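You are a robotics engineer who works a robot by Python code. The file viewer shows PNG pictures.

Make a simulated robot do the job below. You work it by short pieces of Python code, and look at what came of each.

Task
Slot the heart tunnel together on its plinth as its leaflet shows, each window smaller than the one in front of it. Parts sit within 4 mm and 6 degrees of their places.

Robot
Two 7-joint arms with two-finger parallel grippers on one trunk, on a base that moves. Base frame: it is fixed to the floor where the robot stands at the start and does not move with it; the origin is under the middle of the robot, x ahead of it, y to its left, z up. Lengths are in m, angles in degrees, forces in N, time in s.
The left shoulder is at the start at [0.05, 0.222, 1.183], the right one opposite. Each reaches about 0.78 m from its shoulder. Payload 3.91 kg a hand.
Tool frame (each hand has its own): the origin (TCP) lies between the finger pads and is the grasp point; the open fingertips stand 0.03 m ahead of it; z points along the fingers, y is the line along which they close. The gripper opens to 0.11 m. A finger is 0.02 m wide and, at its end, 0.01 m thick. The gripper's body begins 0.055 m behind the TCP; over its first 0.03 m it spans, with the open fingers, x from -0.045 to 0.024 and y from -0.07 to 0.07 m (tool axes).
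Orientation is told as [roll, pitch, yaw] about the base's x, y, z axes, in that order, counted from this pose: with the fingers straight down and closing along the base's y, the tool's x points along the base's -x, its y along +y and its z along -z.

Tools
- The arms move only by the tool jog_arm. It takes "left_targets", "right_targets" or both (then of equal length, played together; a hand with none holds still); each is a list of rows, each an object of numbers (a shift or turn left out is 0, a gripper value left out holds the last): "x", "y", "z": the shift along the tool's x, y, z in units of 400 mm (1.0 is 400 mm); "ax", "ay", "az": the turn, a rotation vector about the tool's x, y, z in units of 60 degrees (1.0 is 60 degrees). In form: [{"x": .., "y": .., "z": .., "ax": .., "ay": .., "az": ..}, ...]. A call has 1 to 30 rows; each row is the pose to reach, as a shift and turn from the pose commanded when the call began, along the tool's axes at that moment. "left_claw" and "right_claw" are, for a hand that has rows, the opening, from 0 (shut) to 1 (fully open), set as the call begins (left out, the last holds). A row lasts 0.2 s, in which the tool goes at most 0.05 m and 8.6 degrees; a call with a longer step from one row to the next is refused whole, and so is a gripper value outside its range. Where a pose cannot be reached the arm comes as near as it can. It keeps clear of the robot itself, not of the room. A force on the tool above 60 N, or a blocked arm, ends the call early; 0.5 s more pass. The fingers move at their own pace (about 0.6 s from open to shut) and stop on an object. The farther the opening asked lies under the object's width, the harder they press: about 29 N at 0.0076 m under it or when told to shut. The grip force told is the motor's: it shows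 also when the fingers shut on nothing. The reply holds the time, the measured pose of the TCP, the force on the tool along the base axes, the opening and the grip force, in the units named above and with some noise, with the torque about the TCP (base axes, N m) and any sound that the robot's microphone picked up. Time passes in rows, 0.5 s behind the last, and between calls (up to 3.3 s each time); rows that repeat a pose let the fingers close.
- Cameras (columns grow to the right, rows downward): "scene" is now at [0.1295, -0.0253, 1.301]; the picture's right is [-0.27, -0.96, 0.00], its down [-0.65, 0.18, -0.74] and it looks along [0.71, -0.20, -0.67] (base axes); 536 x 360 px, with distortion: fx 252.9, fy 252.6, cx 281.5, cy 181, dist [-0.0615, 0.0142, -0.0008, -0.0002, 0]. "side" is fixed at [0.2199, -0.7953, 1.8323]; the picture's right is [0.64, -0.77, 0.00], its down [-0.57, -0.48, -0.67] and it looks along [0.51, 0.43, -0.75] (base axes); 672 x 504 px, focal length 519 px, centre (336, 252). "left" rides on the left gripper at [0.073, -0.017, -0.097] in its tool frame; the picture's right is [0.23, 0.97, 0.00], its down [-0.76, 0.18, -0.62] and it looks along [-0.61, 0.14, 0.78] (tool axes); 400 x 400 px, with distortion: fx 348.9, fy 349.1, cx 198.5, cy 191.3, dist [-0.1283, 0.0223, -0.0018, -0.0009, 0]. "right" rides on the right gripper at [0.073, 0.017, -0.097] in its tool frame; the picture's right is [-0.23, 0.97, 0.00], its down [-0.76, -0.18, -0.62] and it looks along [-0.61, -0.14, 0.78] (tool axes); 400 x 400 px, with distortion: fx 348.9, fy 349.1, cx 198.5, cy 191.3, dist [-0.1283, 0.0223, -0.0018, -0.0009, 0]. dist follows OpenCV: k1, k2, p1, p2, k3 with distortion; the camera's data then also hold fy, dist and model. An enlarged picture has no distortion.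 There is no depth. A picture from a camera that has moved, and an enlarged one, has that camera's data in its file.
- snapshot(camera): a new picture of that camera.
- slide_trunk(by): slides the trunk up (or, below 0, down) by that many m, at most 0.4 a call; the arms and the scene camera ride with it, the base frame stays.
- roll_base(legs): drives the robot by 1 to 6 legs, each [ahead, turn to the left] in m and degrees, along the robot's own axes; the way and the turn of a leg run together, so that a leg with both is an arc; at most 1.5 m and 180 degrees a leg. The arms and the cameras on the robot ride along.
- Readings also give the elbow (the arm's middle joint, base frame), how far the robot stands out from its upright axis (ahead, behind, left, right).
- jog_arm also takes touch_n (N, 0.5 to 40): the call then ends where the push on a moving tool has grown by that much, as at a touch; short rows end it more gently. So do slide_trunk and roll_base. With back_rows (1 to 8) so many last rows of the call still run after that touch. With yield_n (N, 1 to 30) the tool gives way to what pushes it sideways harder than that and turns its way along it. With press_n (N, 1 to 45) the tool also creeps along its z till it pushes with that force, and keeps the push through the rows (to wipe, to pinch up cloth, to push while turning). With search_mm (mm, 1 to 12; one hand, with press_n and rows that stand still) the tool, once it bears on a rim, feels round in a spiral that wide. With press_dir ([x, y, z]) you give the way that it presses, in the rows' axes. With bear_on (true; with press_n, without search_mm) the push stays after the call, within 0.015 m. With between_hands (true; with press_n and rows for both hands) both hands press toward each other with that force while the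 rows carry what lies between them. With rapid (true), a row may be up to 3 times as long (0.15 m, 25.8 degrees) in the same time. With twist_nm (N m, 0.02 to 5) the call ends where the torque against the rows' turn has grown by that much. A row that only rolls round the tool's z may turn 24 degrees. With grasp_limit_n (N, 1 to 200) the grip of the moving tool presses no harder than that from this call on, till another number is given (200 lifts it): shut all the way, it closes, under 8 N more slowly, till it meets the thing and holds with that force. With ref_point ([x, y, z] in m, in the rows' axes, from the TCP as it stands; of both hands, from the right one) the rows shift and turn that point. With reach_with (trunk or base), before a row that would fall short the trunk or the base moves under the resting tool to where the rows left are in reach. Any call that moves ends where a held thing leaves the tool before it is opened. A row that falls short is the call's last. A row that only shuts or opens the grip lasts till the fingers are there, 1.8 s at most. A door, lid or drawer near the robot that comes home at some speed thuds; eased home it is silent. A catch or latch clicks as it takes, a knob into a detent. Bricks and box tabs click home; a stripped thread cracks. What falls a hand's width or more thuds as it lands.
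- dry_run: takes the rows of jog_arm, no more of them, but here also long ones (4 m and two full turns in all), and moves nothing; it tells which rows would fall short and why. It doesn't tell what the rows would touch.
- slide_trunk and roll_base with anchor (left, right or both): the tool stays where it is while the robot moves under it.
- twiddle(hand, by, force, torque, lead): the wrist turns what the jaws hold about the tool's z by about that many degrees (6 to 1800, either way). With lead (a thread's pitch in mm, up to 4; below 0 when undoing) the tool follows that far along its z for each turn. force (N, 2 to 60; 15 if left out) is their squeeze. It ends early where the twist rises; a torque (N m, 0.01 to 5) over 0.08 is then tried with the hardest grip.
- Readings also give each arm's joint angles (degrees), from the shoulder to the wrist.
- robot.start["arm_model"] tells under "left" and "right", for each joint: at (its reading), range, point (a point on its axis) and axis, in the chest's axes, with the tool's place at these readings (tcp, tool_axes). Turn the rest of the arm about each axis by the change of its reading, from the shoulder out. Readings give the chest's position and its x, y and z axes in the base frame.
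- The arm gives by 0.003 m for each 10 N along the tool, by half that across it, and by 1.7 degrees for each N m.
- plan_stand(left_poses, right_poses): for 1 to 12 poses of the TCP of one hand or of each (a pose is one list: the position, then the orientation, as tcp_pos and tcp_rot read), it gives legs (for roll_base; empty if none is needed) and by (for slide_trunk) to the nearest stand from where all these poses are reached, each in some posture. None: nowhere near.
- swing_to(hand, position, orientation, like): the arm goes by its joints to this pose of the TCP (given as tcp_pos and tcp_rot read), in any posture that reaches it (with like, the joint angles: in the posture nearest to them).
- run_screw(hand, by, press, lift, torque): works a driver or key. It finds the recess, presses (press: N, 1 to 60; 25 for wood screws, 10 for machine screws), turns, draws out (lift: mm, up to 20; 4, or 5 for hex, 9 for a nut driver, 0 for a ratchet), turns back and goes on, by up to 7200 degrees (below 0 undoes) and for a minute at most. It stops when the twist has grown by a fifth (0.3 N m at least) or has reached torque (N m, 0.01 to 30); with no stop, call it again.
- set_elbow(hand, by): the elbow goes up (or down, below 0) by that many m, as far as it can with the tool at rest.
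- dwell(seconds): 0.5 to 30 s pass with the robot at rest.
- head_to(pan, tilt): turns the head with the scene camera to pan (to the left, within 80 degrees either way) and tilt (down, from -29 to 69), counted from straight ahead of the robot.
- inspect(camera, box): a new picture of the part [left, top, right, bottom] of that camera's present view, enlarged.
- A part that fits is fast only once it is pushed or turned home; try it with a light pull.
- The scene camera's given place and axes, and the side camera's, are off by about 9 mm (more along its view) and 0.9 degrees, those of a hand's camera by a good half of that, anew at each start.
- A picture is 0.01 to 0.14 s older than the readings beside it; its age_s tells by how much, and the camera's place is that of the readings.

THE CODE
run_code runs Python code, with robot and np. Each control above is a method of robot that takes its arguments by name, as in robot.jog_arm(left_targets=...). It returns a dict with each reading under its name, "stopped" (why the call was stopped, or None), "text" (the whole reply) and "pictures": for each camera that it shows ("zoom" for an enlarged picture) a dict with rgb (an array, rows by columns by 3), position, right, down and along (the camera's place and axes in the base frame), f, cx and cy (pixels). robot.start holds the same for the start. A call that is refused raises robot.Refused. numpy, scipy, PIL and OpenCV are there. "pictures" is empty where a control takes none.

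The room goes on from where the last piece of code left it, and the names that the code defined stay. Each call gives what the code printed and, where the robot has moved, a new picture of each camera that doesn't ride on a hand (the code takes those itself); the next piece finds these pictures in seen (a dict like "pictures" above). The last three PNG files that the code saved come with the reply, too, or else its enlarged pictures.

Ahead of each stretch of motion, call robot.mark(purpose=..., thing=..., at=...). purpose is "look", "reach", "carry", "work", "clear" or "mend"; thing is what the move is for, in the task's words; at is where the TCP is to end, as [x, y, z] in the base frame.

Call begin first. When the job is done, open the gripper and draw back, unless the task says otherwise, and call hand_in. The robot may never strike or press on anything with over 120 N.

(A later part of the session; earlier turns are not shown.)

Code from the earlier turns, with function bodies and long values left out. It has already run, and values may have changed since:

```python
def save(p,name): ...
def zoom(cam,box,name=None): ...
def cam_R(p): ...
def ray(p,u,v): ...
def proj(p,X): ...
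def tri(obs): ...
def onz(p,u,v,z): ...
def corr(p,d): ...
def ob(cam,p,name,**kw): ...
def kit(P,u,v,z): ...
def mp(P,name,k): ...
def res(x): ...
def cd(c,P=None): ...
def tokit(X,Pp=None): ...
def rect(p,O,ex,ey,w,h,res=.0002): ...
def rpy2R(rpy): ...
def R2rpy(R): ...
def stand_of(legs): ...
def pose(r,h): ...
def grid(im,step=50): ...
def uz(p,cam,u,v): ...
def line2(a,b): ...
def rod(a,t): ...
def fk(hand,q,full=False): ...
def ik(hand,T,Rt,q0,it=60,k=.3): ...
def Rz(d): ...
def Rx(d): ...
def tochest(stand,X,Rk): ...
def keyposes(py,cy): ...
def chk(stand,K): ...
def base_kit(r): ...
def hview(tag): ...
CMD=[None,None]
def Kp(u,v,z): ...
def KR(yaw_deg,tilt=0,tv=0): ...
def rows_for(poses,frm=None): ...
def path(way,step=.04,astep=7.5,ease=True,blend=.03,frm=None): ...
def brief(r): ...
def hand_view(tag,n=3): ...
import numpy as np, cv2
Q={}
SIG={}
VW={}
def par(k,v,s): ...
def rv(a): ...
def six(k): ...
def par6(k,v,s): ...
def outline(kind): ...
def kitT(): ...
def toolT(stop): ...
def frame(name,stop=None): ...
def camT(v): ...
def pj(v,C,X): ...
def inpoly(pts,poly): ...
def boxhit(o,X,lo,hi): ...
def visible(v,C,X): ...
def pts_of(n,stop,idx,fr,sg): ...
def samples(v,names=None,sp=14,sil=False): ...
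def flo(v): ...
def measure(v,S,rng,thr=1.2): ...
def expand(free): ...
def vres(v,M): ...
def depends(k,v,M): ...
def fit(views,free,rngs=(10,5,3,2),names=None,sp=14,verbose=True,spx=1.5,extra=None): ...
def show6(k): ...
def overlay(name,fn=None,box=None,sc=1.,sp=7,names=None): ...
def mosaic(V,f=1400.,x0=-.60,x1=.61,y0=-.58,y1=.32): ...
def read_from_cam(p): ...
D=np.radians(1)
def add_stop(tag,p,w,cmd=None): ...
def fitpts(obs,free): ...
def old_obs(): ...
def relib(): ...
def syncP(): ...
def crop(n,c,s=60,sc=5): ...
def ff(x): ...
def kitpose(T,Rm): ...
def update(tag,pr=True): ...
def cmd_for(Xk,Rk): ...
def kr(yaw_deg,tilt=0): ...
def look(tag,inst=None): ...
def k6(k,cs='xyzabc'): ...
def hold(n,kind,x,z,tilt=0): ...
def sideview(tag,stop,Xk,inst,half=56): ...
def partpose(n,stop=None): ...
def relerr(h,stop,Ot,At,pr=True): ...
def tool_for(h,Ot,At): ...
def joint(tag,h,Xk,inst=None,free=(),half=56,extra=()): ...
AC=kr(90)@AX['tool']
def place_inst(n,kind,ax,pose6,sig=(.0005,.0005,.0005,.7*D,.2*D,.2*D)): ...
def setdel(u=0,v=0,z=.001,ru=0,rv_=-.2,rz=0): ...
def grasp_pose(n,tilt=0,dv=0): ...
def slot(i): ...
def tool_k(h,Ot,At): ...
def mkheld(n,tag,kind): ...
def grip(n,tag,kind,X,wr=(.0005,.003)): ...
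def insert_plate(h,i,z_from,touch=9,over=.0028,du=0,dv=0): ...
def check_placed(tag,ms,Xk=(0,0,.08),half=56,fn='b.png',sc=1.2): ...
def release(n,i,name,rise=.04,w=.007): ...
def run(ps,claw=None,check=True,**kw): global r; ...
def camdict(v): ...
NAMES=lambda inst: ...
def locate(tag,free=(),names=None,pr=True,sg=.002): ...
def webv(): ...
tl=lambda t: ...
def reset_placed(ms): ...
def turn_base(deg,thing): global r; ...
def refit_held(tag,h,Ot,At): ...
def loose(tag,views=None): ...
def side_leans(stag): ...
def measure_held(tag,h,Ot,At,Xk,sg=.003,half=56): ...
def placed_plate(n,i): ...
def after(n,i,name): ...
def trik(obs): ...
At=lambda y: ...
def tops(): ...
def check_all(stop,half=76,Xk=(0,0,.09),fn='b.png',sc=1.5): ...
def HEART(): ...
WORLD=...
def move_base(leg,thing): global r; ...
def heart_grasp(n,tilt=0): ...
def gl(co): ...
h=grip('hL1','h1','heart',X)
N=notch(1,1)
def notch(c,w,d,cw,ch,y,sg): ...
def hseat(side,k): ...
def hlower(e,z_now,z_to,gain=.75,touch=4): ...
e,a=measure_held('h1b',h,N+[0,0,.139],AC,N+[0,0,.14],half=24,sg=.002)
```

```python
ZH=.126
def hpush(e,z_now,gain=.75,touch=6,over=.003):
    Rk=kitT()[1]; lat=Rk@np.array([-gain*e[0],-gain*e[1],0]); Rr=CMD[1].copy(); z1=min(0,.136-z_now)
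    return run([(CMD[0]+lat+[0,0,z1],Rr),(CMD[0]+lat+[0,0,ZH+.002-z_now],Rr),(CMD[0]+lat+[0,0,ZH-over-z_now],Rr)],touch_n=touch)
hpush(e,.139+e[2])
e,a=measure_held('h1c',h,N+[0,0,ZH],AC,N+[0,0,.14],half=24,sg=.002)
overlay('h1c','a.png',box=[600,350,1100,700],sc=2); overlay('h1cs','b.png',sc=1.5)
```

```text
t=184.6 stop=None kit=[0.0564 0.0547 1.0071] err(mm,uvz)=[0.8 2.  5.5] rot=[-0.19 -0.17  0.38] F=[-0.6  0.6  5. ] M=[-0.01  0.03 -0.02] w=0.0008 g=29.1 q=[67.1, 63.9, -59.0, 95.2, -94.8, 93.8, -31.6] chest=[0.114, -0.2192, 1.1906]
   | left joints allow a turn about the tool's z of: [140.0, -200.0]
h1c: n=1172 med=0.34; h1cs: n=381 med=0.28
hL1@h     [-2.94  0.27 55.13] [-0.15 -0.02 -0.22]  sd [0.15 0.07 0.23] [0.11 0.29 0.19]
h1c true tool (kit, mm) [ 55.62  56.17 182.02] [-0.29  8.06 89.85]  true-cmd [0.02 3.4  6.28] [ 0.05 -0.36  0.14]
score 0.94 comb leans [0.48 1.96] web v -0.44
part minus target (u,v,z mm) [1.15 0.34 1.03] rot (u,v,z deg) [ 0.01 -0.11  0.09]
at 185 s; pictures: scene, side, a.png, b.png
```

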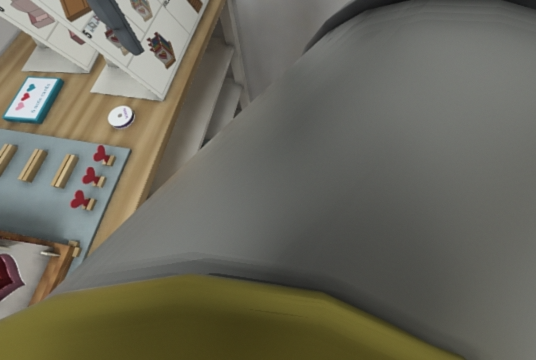

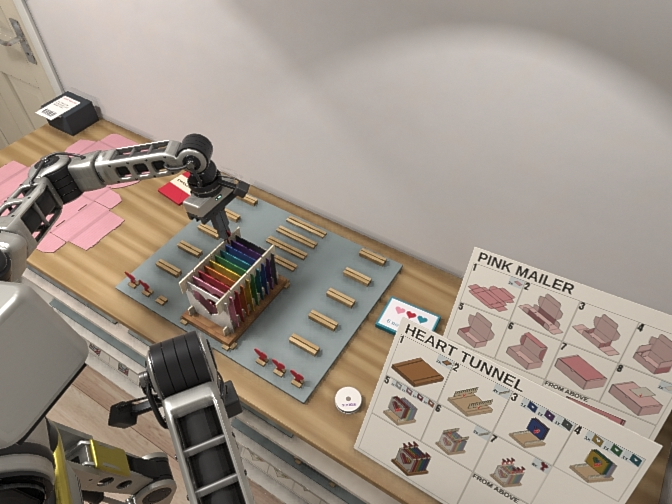

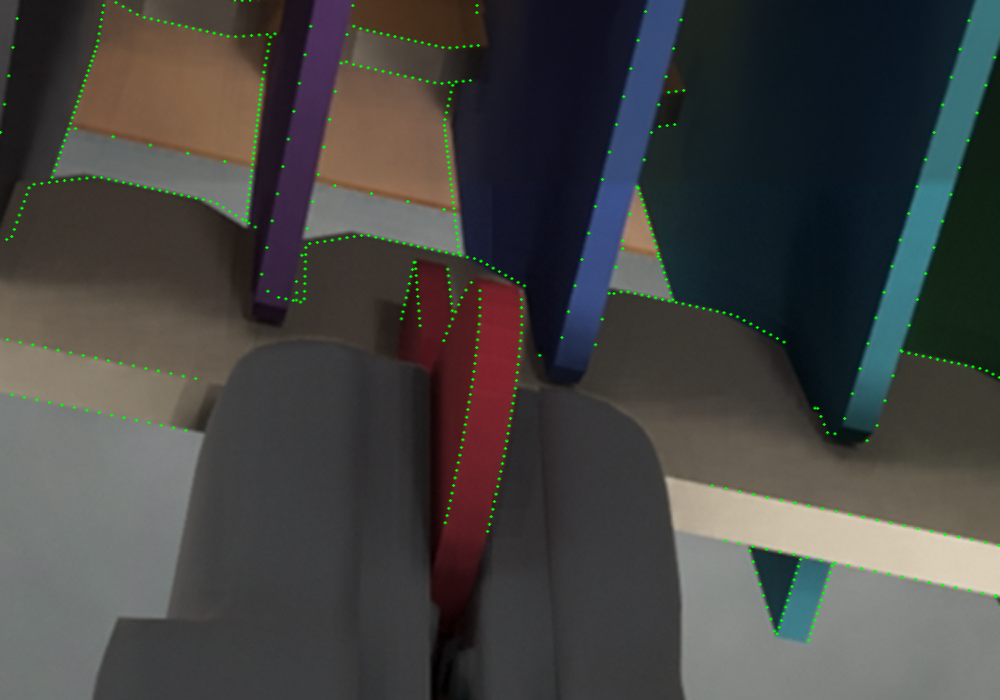

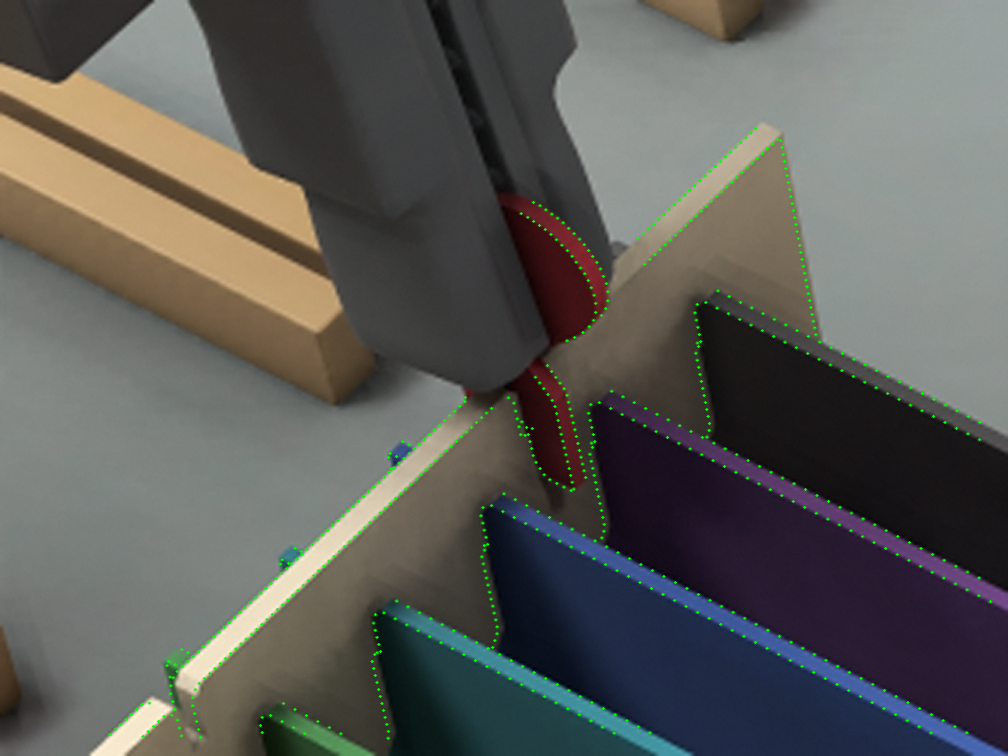

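```python
def hrelease(du=0):
    Rk=kitT()[1]; g=(CMD[0]+Rk@np.array([du,0,0])+[0,0,.002],CMD[1].copy())
    robot.mark(purpose='clear',thing='small red heart',at=[float(a) for a in g[0]+[0,0,.035]])
    run([g,g],claw=.024)
def hnext(n,no,side,dl,out=.03):
    Rk=kitT()[1]; up=(CMD[0]+Rk@np.array([0,side*.012,.04]),CMD[1].copy())
    setdel(*dl); X,Rr=heart_grasp(n); g=cmd_for(X,Rr)
    mid=(cmd_for([(X[0]+kitpose(up[0],up[1])[0][0])/2,side*max(.135,abs(X[1])-.05),.2],Rr))
    ps=path([up,mid,cmd_for(X+[0,0,.055],Rr),g],step=.04); print(len(ps))
    robot.mark(purpose='reach',thing='small red heart %d'%no,at=[float(a) for a in g[0]])
    run(ps); return X
place_inst('hL1','heart','cross',[N[0]+.001,N[1],.1265,0,0,0],sig=(.001,.0005,.001,.7*D,.7*D,.5*D))
hrelease(-.0007)
X=hnext('hL2',2,1,(-.004,.002,.0035,.05,-.1,.1))
look('h2'); SIG['eh2.z']=.0012; SIG['eh2.y']=.0015; locate('h2',['hL2'],sg=.004); overlay('h2','a.png',box=[450,350,1150,1100],sc=1)
check_all('h2',half=56,Xk=(0,0,.13))
```

```text
t=185.1 stop=None kit=[0.056  0.0552 1.007 ] err(mm,uvz)=[1.1 2.4 3.4] rot=[ 0.41 -0.17  0.38] F=[-0.3  0.5  0.7] M=[-0.04 -0.04 -0.03] w=0.0238 g=0.1 q=[67.1, 63.9, -59.2, 95.5, -95.0, 94.2, -31.2] chest=[0.1146, -0.2191, 1.1904]
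   | left joints allow a turn about the tool's z of: [140.0, -200.0]
10
t=188.1 stop=None kit=[-0.0955  0.1986  0.8792] err(mm,uvz)=[-2.8  1.7  2.9] rot=[-0.05  0.1   0.42] F=[-0.5 -0.3  0.6] M=[ 0.03 -0.02  0.01] w=0.0238 g=0.1 q=[46.5, 97.3, -76.7, 127.3, -104.8, 63.3, -25.7] chest=[0.1137, -0.2209, 1.186]
   | left joints allow a turn about the tool's z of: [140.0, -190.0]
h2: n=134 med=0.26
score 0.83
eh2       [-2.25  0.61  0.52] [ 0.04 -0.13 -0.06]  sd [0.22 0.66 0.71] [0.14 0.12 0.12]
hL2       [-96.72 199.09   0.  ] [ 0.   -0.14 -0.03]  sd [0.16 0.34 0.  ] [0.   0.17 0.16]
h2 true tool (kit, mm) [-97.05 199.51  53.74] [ 0.04 -0.03 90.04]  true-cmd [-4.29  2.63  3.24] [ 0.08 -0.06  0.14]
st: n=1351 med=0.19
tops [-0.1  0.   0.   0.1 -0.  -0.  -0.1  0.1 -0.2 -0.2] -0.34
U1@p      [ -0.11  51.01 105.48] [-0.11  0.01  0.11]  sd [0.33 0.4  0.58] [0.35 0.14 0.09]
U2@p      [ -0.26 -52.01 105.67] [-0.19  0.    0.07]  sd [0.38 0.38 0.63] [0.26 0.16 0.09]
hL1@p     [ 54.68  51.33 126.96] [-0.21  0.04 -0.02]  sd [0.39 0.41 0.63] [0.57 0.44 0.42]
at 188 s; pictures: scene, side, a.png, b.png
```

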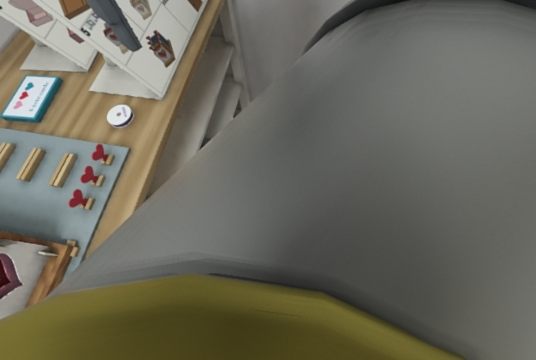

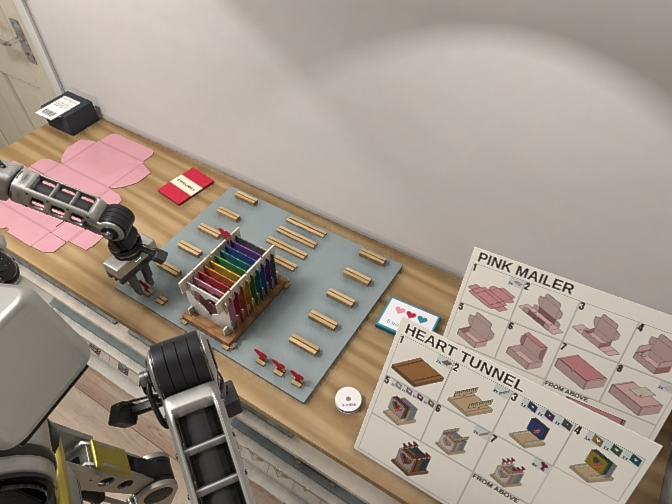

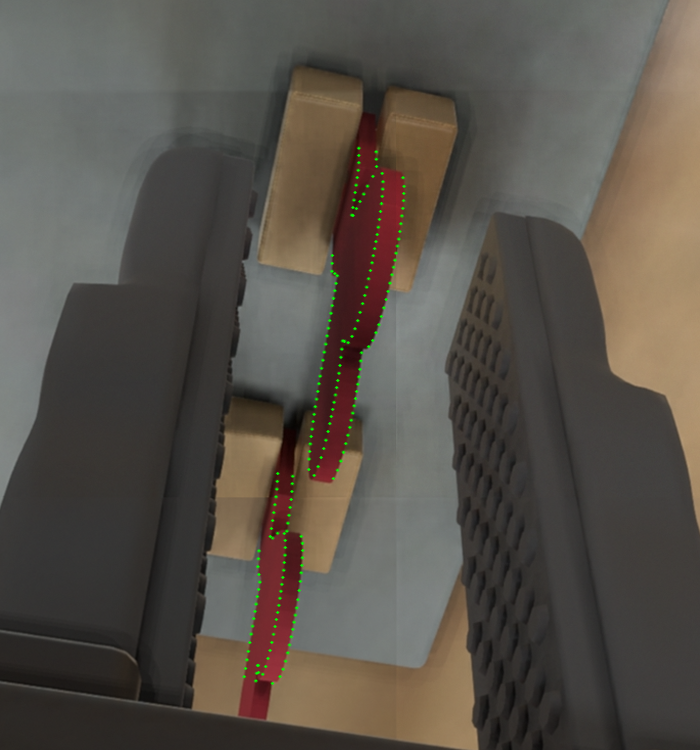

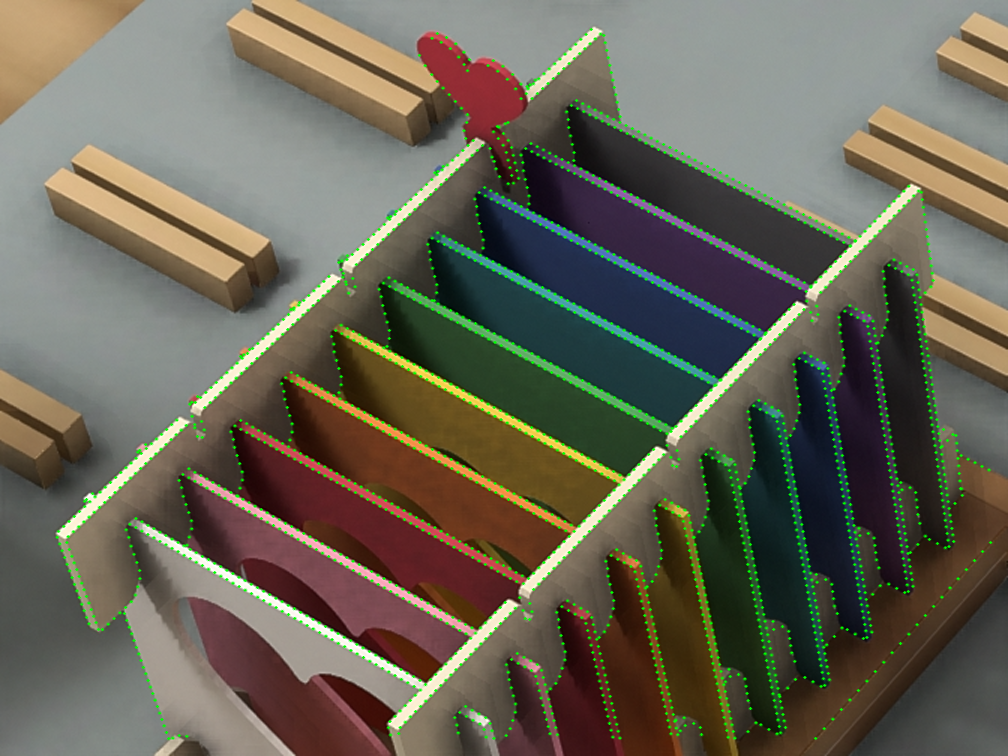

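```python
def hcarry(n,no,tag,side,k,dl,zh=.147):
    global h,N
    T,_=kitpose(*toolT(tag)); X=np.array([Q[n+'.x']+Q[n+'.b']*.034,T[1],T[2]])
    h=grip(n,tag,'heart',X); N=hseat(side,k); Rk=kitT()[1]; Rr=CMD[1].copy()
    up=(CMD[0]+[0,0,.035],Rr)
    setdel(*dl); g=tool_for(h,N+[0,0,zh],AC)
    lane=(g[0]+Rk@np.array([-.15*(N[0]-X[0]),side*.065,.016]),g[1]); pre=(g[0]+Rk@np.array([0,side*.012,.012]),g[1])
    ps=path([up,lane,pre,g],step=.04,blend=.024); print(len(ps))
    robot.mark(purpose='carry',thing='small red heart %d'%no,at=[float(a) for a in g[0]-[0,0,zh-ZH]])
    run(ps)
hcarry('hL2',2,'h2',1,0,(-.001,.002,.003,.1,-.05,.15),zh=.146)
e,a=measure_held('h2a',h,N+[0,0,.146],AC,N+[0,0,.145],half=24)
overlay('h2a','a.png',box=[400,250,1300,800],sc=1.2); overlay('h2as','b.png',sc=1.5)
```

```text
t=189.1 stop=None kit=[-0.0953  0.1986  0.8792] err(mm,uvz)=[-2.8  1.7  2.9] rot=[-0.05 -0.    0.42] F=[ 0.  -0.4 -1.1] M=[ 0.03 -0.   -0.02] w=0.0016 g=29.2 q=[46.5, 97.3, -76.7, 127.3, -104.8, 63.3, -25.7] chest=[0.1137, -0.2209, 1.186]
   | left joints allow a turn about the tool's z of: [140.0, -190.0]
held at [ 0.4 -0.  53.7] 0.03
9
t=191.4 stop=None kit=[0.0016 0.051  1.0238] err(mm,uvz)=[0.5 1.5 1.2] rot=[0.07 0.15 0.67] F=[ 0.   0.  -0.2] M=[ 0.03 -0.   -0.02] w=0.0016 g=28.8 q=[69.2, 63.4, -60.0, 107.1, -95.4, 103.4, -19.1] chest=[0.1159, -0.2205, 1.193]
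   | left joints allow a turn about the tool's z of: [150.0, -190.0]
h2a: n=1450 med=0.28; h2as: n=483 med=0.24
hL2@h     [ 0.92  0.21 52.5 ] [-0.02 -0.24 -0.17]  sd [0.13 0.06 0.18] [0.1  0.26 0.19]
h2a true tool (kit, mm) [  0.51  50.91 198.88] [-0.05 -0.13 90.05]  true-cmd [-0.6   1.42  2.14] [ 0.2 -0.1  0.4]
score 0.92 comb leans [0.41 1.96] web v -0.43
part minus target (u,v,z mm) [ 0.45 -0.96  0.38] rot (u,v,z deg) [ 0.34 -0.03  0.22]
at 191 s; pictures: scene, side, a.png, b.png
```

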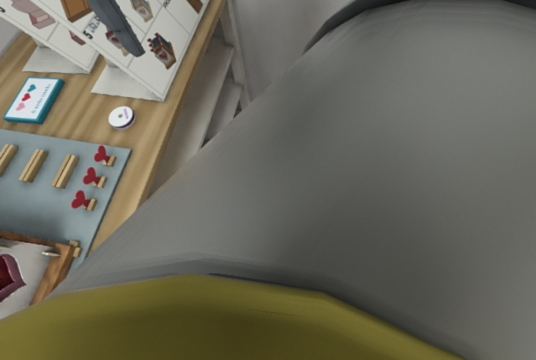

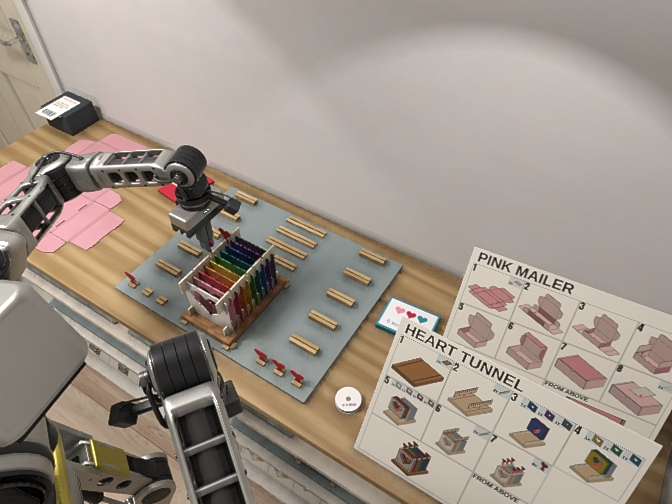

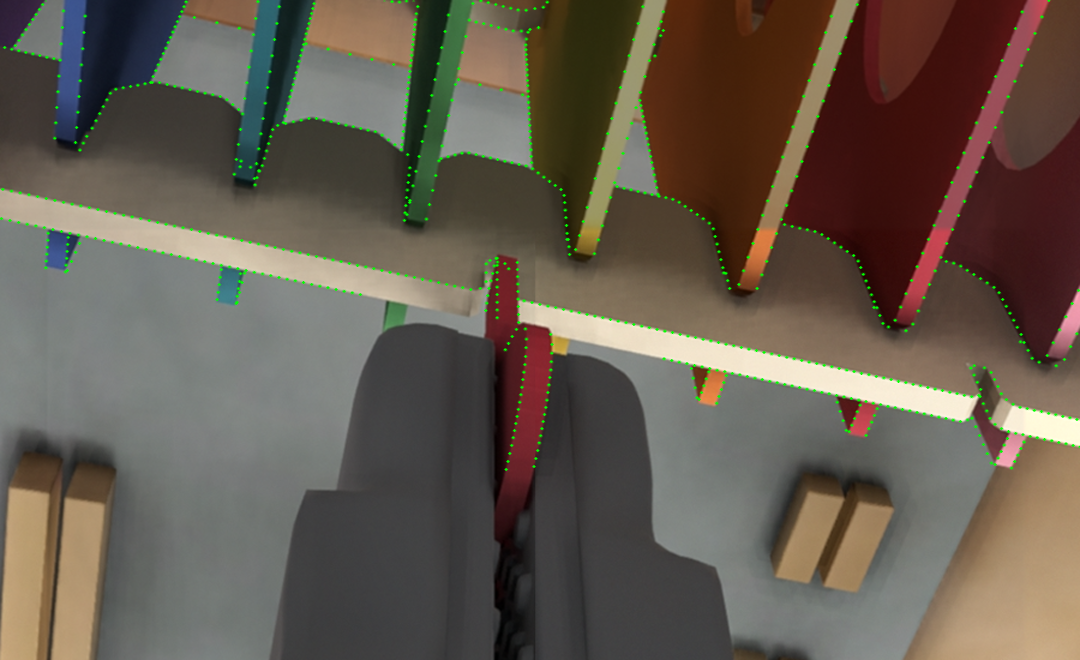

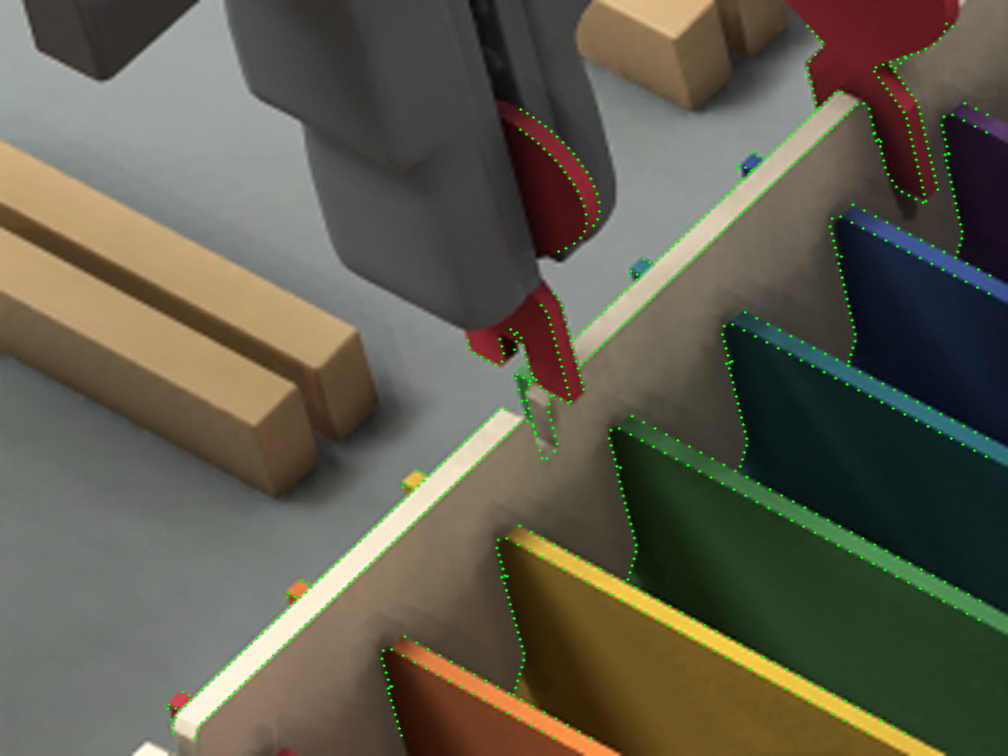

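```python
def hin(e,z_now,gain=(.6,.4),touch=7,over=.0035):
    Rk=kitT()[1]; lat=Rk@np.array([-gain[0]*e[0],-gain[1]*e[1],0]); Rr=CMD[1].copy(); z1=min(0,.143-z_now)
    return run([(CMD[0]+lat+[0,0,z1],Rr),(CMD[0]+lat+[0,0,ZH+.002-z_now],Rr),(CMD[0]+lat+[0,0,ZH-over-z_now],Rr)],touch_n=touch)
hin(e,.146+e[2])
e,a=measure_held('h2c',h,N+[0,0,ZH],AC,N+[0,0,.14],half=24,sg=.003)
overlay('h2c','a.png',box=[600,350,1100,700],sc=2); overlay('h2cs','b.png',sc=1.5)
```

```text
t=193.2 stop=stopped in row 3 (left hand): the force on the tool changed by as much as was asked; the commanded pose now lies on the row's line, as far along as the tool got kit=[0.0039 0.0512 1.0038] err(mm,uvz)=[3.  1.3 1.2] rot=[-0.03  0.15  0.67] F=[-0.   0.5 -0.5] M=[0.02 0.01 0.  ] w=0.0016 g=28.9 q=[66.9, 63.8, -60.8, 107.1, -97.1, 100.6, -19.7] chest=[0.1158, -0.2205, 1.1929]
   | left joints allow a turn about the tool's z of: [150.0, -190.0] / stopped in row 3 (left hand): the force on the tool changed by as much as was asked; the commanded pose now lies on the row's line, as far along as the tool got
h2c: n=1320 med=0.26; h2cs: n=422 med=0.30
hL2@h     [ 0.82  0.25 52.85] [ 0.02 -0.13 -0.18]  sd [0.14 0.05 0.2 ] [0.09 0.27 0.19]
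h2c true tool (kit, mm) [  1.53  51.47 180.17] [-0.08 -0.24 89.94]  true-cmd [0.69 1.6  3.43] [ 0.31 -0.13  0.29]
score 0.96 comb leans [-0.1   1.96] web v -0.34
part minus target (u,v,z mm) [ 1.47 -0.2   1.32] rot (u,v,z deg) [ 0.34 -0.1   0.12]
at 193 s; pictures: scene, side, a.png, b.png
```

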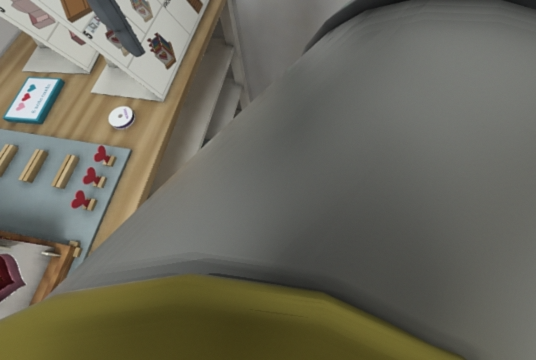

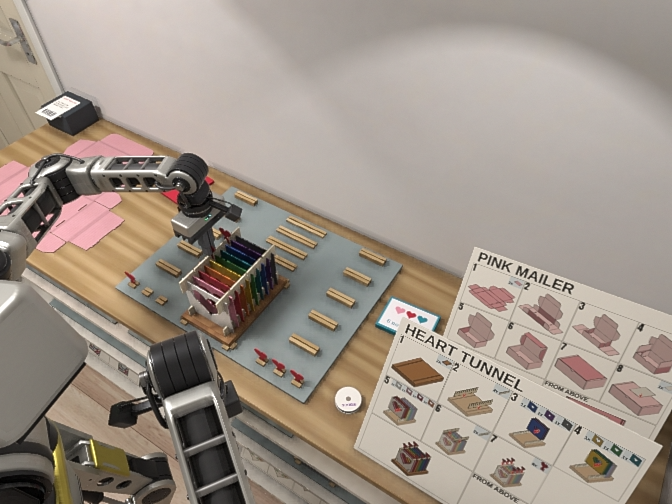

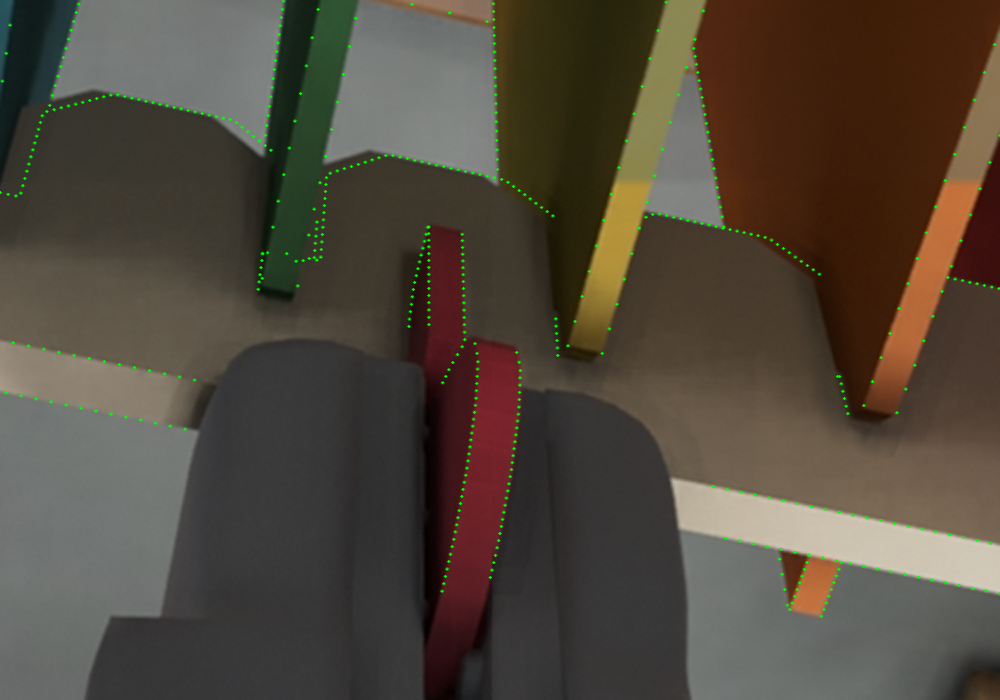

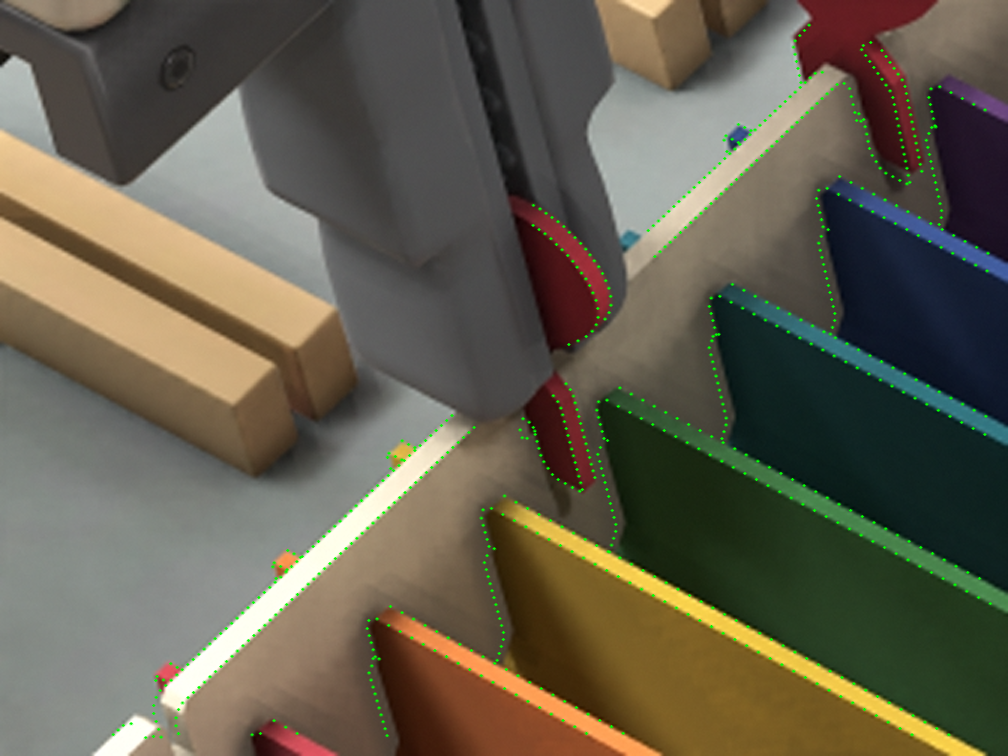

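```python
ZH=.1268
place_inst('hL2','heart','cross',[N[0],N[1],ZH,0,0,0],sig=(.001,.0005,.001,.7*D,.7*D,.5*D))
hrelease(-.001)
X=hnext('hL3',3,1,(-.0042,.0025,.0028,.08,-.06,.15))
look('h3'); SIG['eh3.z']=.0012; SIG['eh3.y']=.0015; locate('h3',['hL3'],sg=.004); overlay('h3','a.png',box=[450,350,1150,1100],sc=1)
check_all('h3',half=56,Xk=(0,0,.13))
```

```text
t=193.7 stop=None kit=[0.0003 0.0511 1.0052] err(mm,uvz)=[0.5 1.2 0.6] rot=[-0.02  0.15  0.47] F=[0.9 0.3 0. ] M=[ 0.02 -0.03  0.04] w=0.0236 g=0.1 q=[66.9, 63.9, -60.8, 107.6, -96.9, 100.8, -19.2] chest=[0.1159, -0.2205, 1.1929]
   | left joints allow a turn about the tool's z of: [150.0, -190.0]
11
t=196.3 stop=None kit=[-0.0931  0.2421  0.8778] err(mm,uvz)=[-0.5 -2.2  0.8] rot=[-0.02  0.04  0.37] F=[-1.1  0.2 -0.3] M=[-0.01  0.   -0.02] w=0.0236 g=0.1 q=[51.3, 102.8, -86.1, 123.9, -103.1, 57.4, -34.7] chest=[0.1151, -0.2202, 1.1967]
   | left joints allow a turn about the tool's z of: [130.0, -200.0]
h3: n=85 med=0.14
score 0.76
eh3       [-1.86  0.18 -0.28] [-0.01  0.    0.  ]  sd [1.67 1.21 0.83] [0.15 0.15 0.15]
hL3       [-95.53 245.97   0.  ] [ 0.    0.04 -0.06]  sd [1.66 1.26 0.  ] [0.   0.2  0.18]
h3 true tool (kit, mm) [-94.75 244.14  52.81] [ 0.22  0.11 90.  ]  true-cmd [-2.17 -0.13  1.61] [-0.03  0.16  0.15]
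st: n=1388 med=0.19
tops [-0.2 -0.1 -0.   0.1 -0.  -0.1 -0.   0.  -0.1 -0.2] -0.35
U1@p      [ -0.    50.95 105.32] [-0.04 -0.01  0.14]  sd [0.33 0.4  0.58] [0.35 0.14 0.09]
U2@p      [ -0.33 -52.03 105.63] [-0.19  0.    0.07]  sd [0.38 0.38 0.63] [0.27 0.16 0.09]
hL1@p     [ 54.74  51.29 126.88] [-0.21  0.02  0.02]  sd [0.39 0.41 0.62] [0.57 0.43 0.42]
hL2@p     [  0.27  51.02 126.84] [-0.01 -0.02 -0.05]  sd [0.36 0.42 0.65] [0.59 0.42 0.41]
at 196 s; pictures: scene, side, a.png, b.png
```

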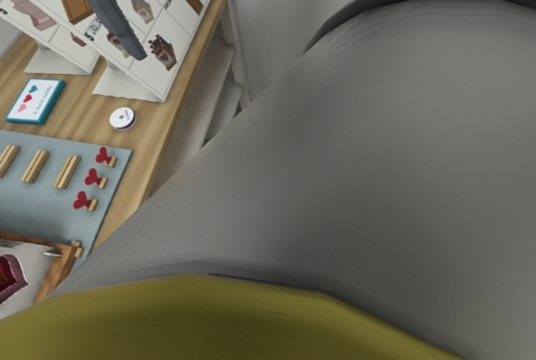

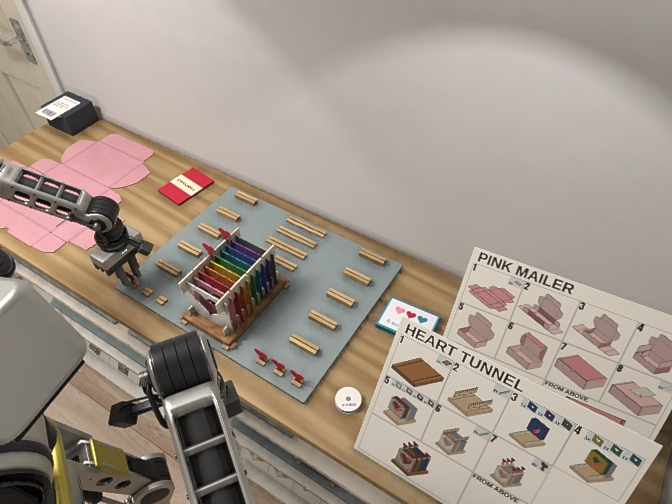

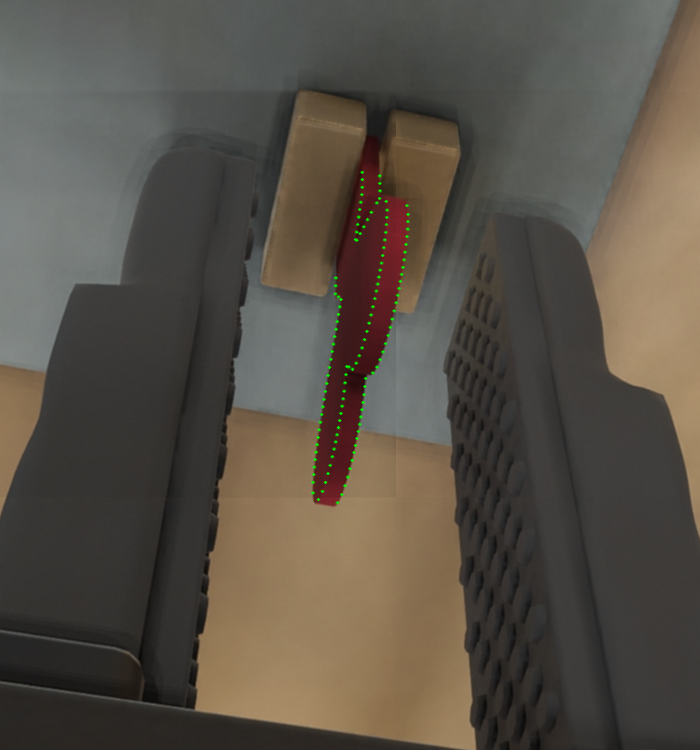

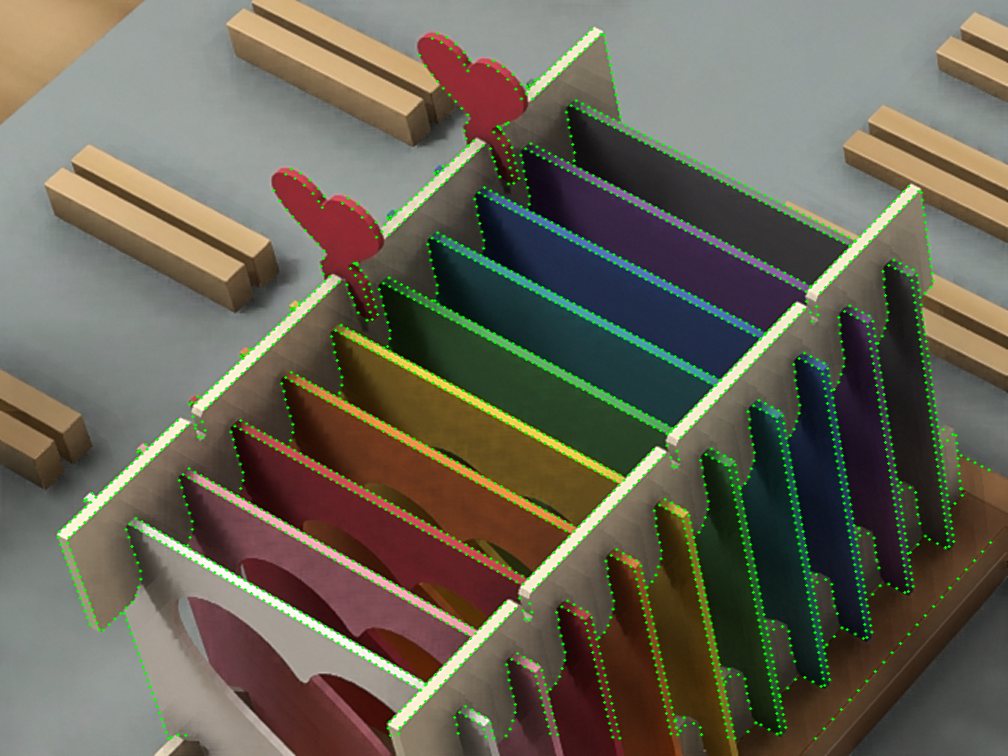

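```python
hcarry('hL3',3,'h3',1,-1,(-.0008,.0012,.002,.15,-.05,.3),zh=.146)
e,a=measure_held('h3a',h,N+[0,0,.146],AC,N+[0,0,.145],half=24)
overlay('h3a','a.png',box=[400,250,1300,800],sc=1.2); overlay('h3as','b.png',sc=1.5)
```

```text
t=197.8 stop=None kit=[-0.0931  0.2434  0.8779] err(mm,uvz)=[ 0.1 -0.8  0.9] rot=[-0.02 -0.16  0.37] F=[ 2.6  0.4 -0.2] M=[-0.01 -0.07  0.02] w=0.0014 g=28.9 q=[51.2, 103.1, -86.2, 124.2, -103.3, 57.2, -34.5] chest=[0.1152, -0.2202, 1.1967]
   | left joints allow a turn about the tool's z of: [140.0, -200.0]
held at [-1.9 -0.2 52.8] -0.11
9
t=200.1 stop=None kit=[-0.0564  0.051   1.0236] err(mm,uvz)=[-2.8  3.   1. ] rot=[0.06 0.15 0.11] F=[0.2 0.2 0.2] M=[ 0.05 -0.04  0.04] w=0.0014 g=29.0 q=[66.8, 67.0, -59.6, 120.5, -93.1, 102.1, -9.5] chest=[0.115, -0.2202, 1.1967]
   | left joints allow a turn about the tool's z of: [160.0, -180.0]
h3a: n=1094 med=0.26; h3as: n=438 med=0.32
hL3@h     [-0.67  0.17 51.98] [ 0.2  -0.21 -0.16]  sd [0.15 0.06 0.2 ] [0.11 0.28 0.19]
h3a true tool (kit, mm) [-57.4   50.13 198.94] [-0.11 -0.02 89.45]  true-cmd [-3.83  2.18  2.13] [ 0.28 -0.16 -0.05]
score 0.94 comb leans [0.42 1.96] web v -0.44
part minus target (u,v,z mm) [-2.89 -0.16  0.96] rot (u,v,z deg) [ 0.34 -0.32 -0.39]
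at 200 s; pictures: scene, side, a.png, b.png
```

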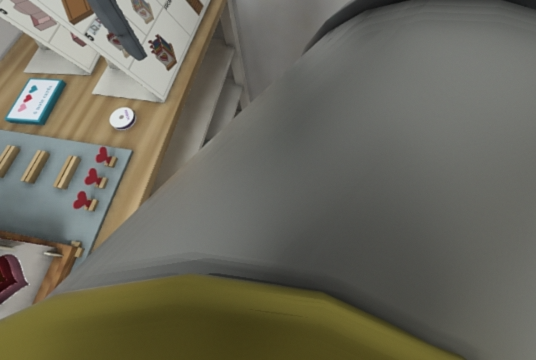

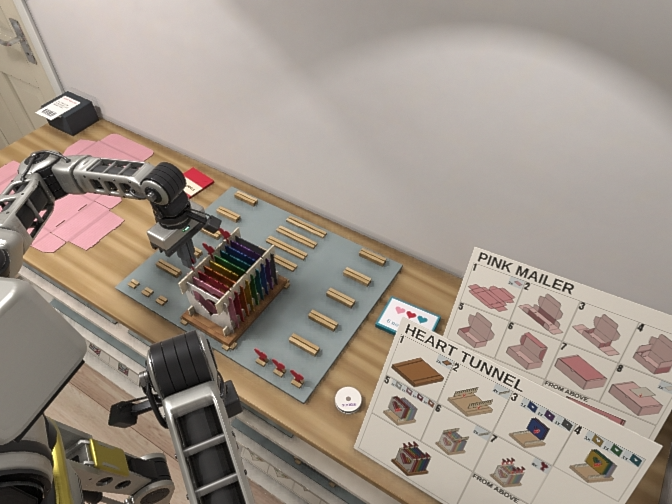

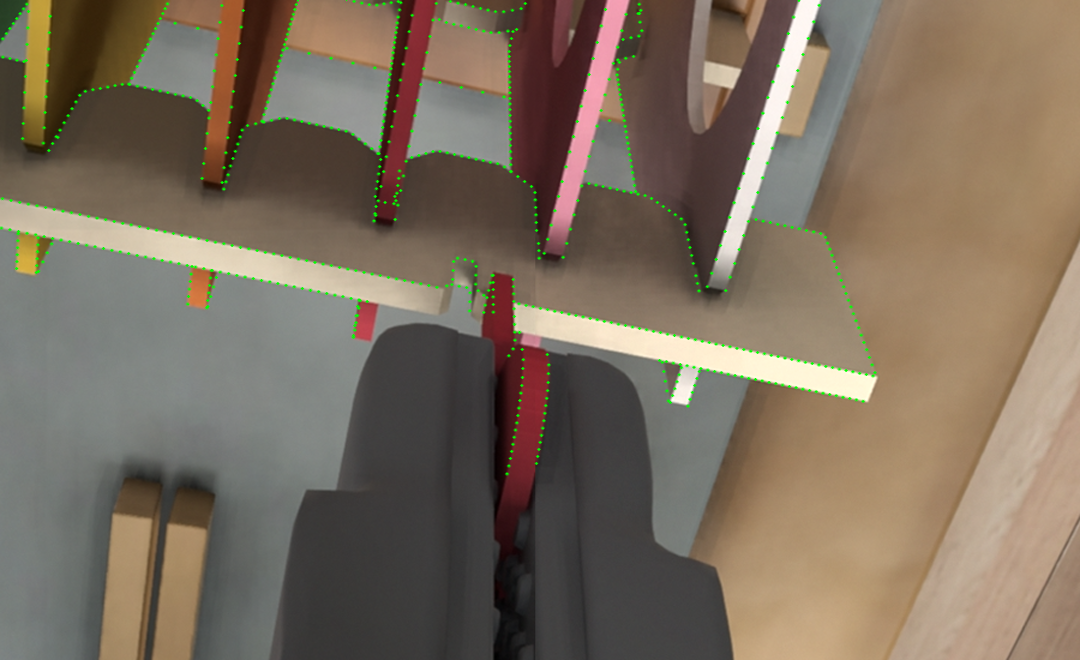

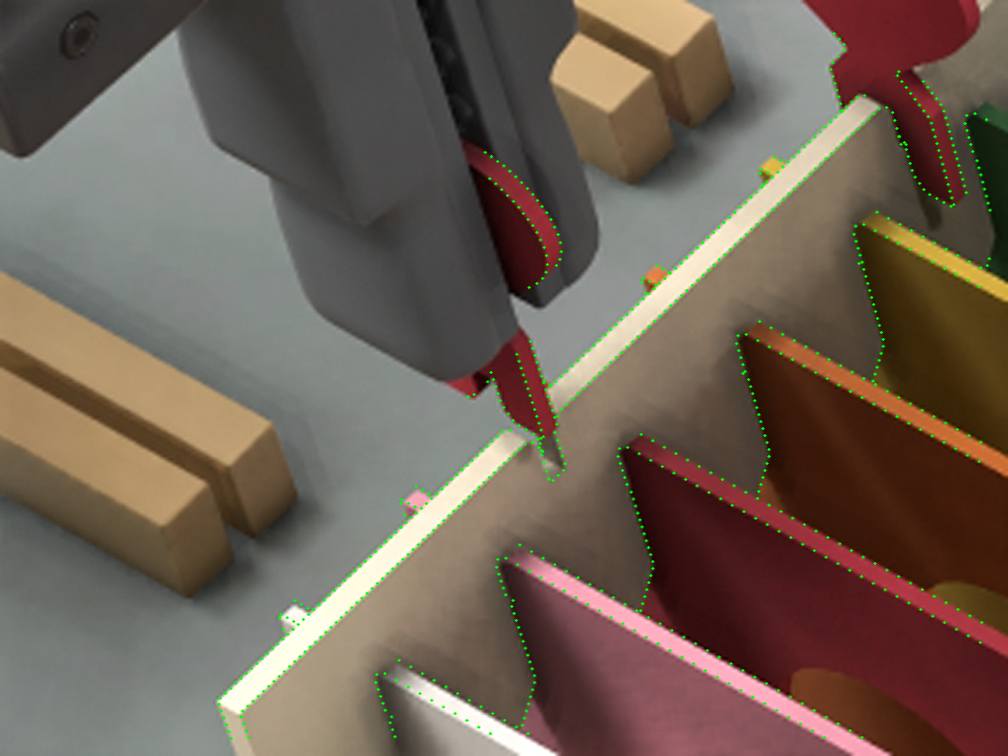

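```python
hlower(e,.146+e[2],.139,gain=.65)
e,a=measure_held('h3b',h,N+[0,0,.139],AC,N+[0,0,.14],half=24,sg=.002)
overlay('h3b','a.png',box=[600,350,1100,700],sc=2); overlay('h3bs','b.png',sc=1.5)
```

```text
t=201.0 stop=None kit=[-0.0532  0.05    1.0168] err(mm,uvz)=[-1.5  2.   2.1] rot=[0.07 0.25 0.11] F=[-0.1  0.7  0.6] M=[-0.01  0.01  0.01] w=0.0014 g=29.1 q=[65.8, 67.1, -60.1, 120.3, -94.1, 100.9, -9.9] chest=[0.115, -0.2202, 1.1967]
   | left joints allow a turn about the tool's z of: [160.0, -180.0]
h3b: n=1075 med=0.28; h3bs: n=454 med=0.38
hL3@h     [-0.76  0.17 52.15] [ 0.22 -0.24 -0.16]  sd [0.14 0.06 0.2 ] [0.1  0.28 0.19]
h3b true tool (kit, mm) [-56.    49.48 191.12] [-0.11 -0.06 89.41]  true-cmd [-4.31  1.44  2.27] [ 0.32 -0.16 -0.09]
score 0.95 comb leans [0.46 1.96] web v -0.44
part minus target (u,v,z mm) [-1.48 -0.67 -0.03] rot (u,v,z deg) [ 0.41 -0.33 -0.42]
at 201 s; pictures: scene, side, a.png, b.png
```

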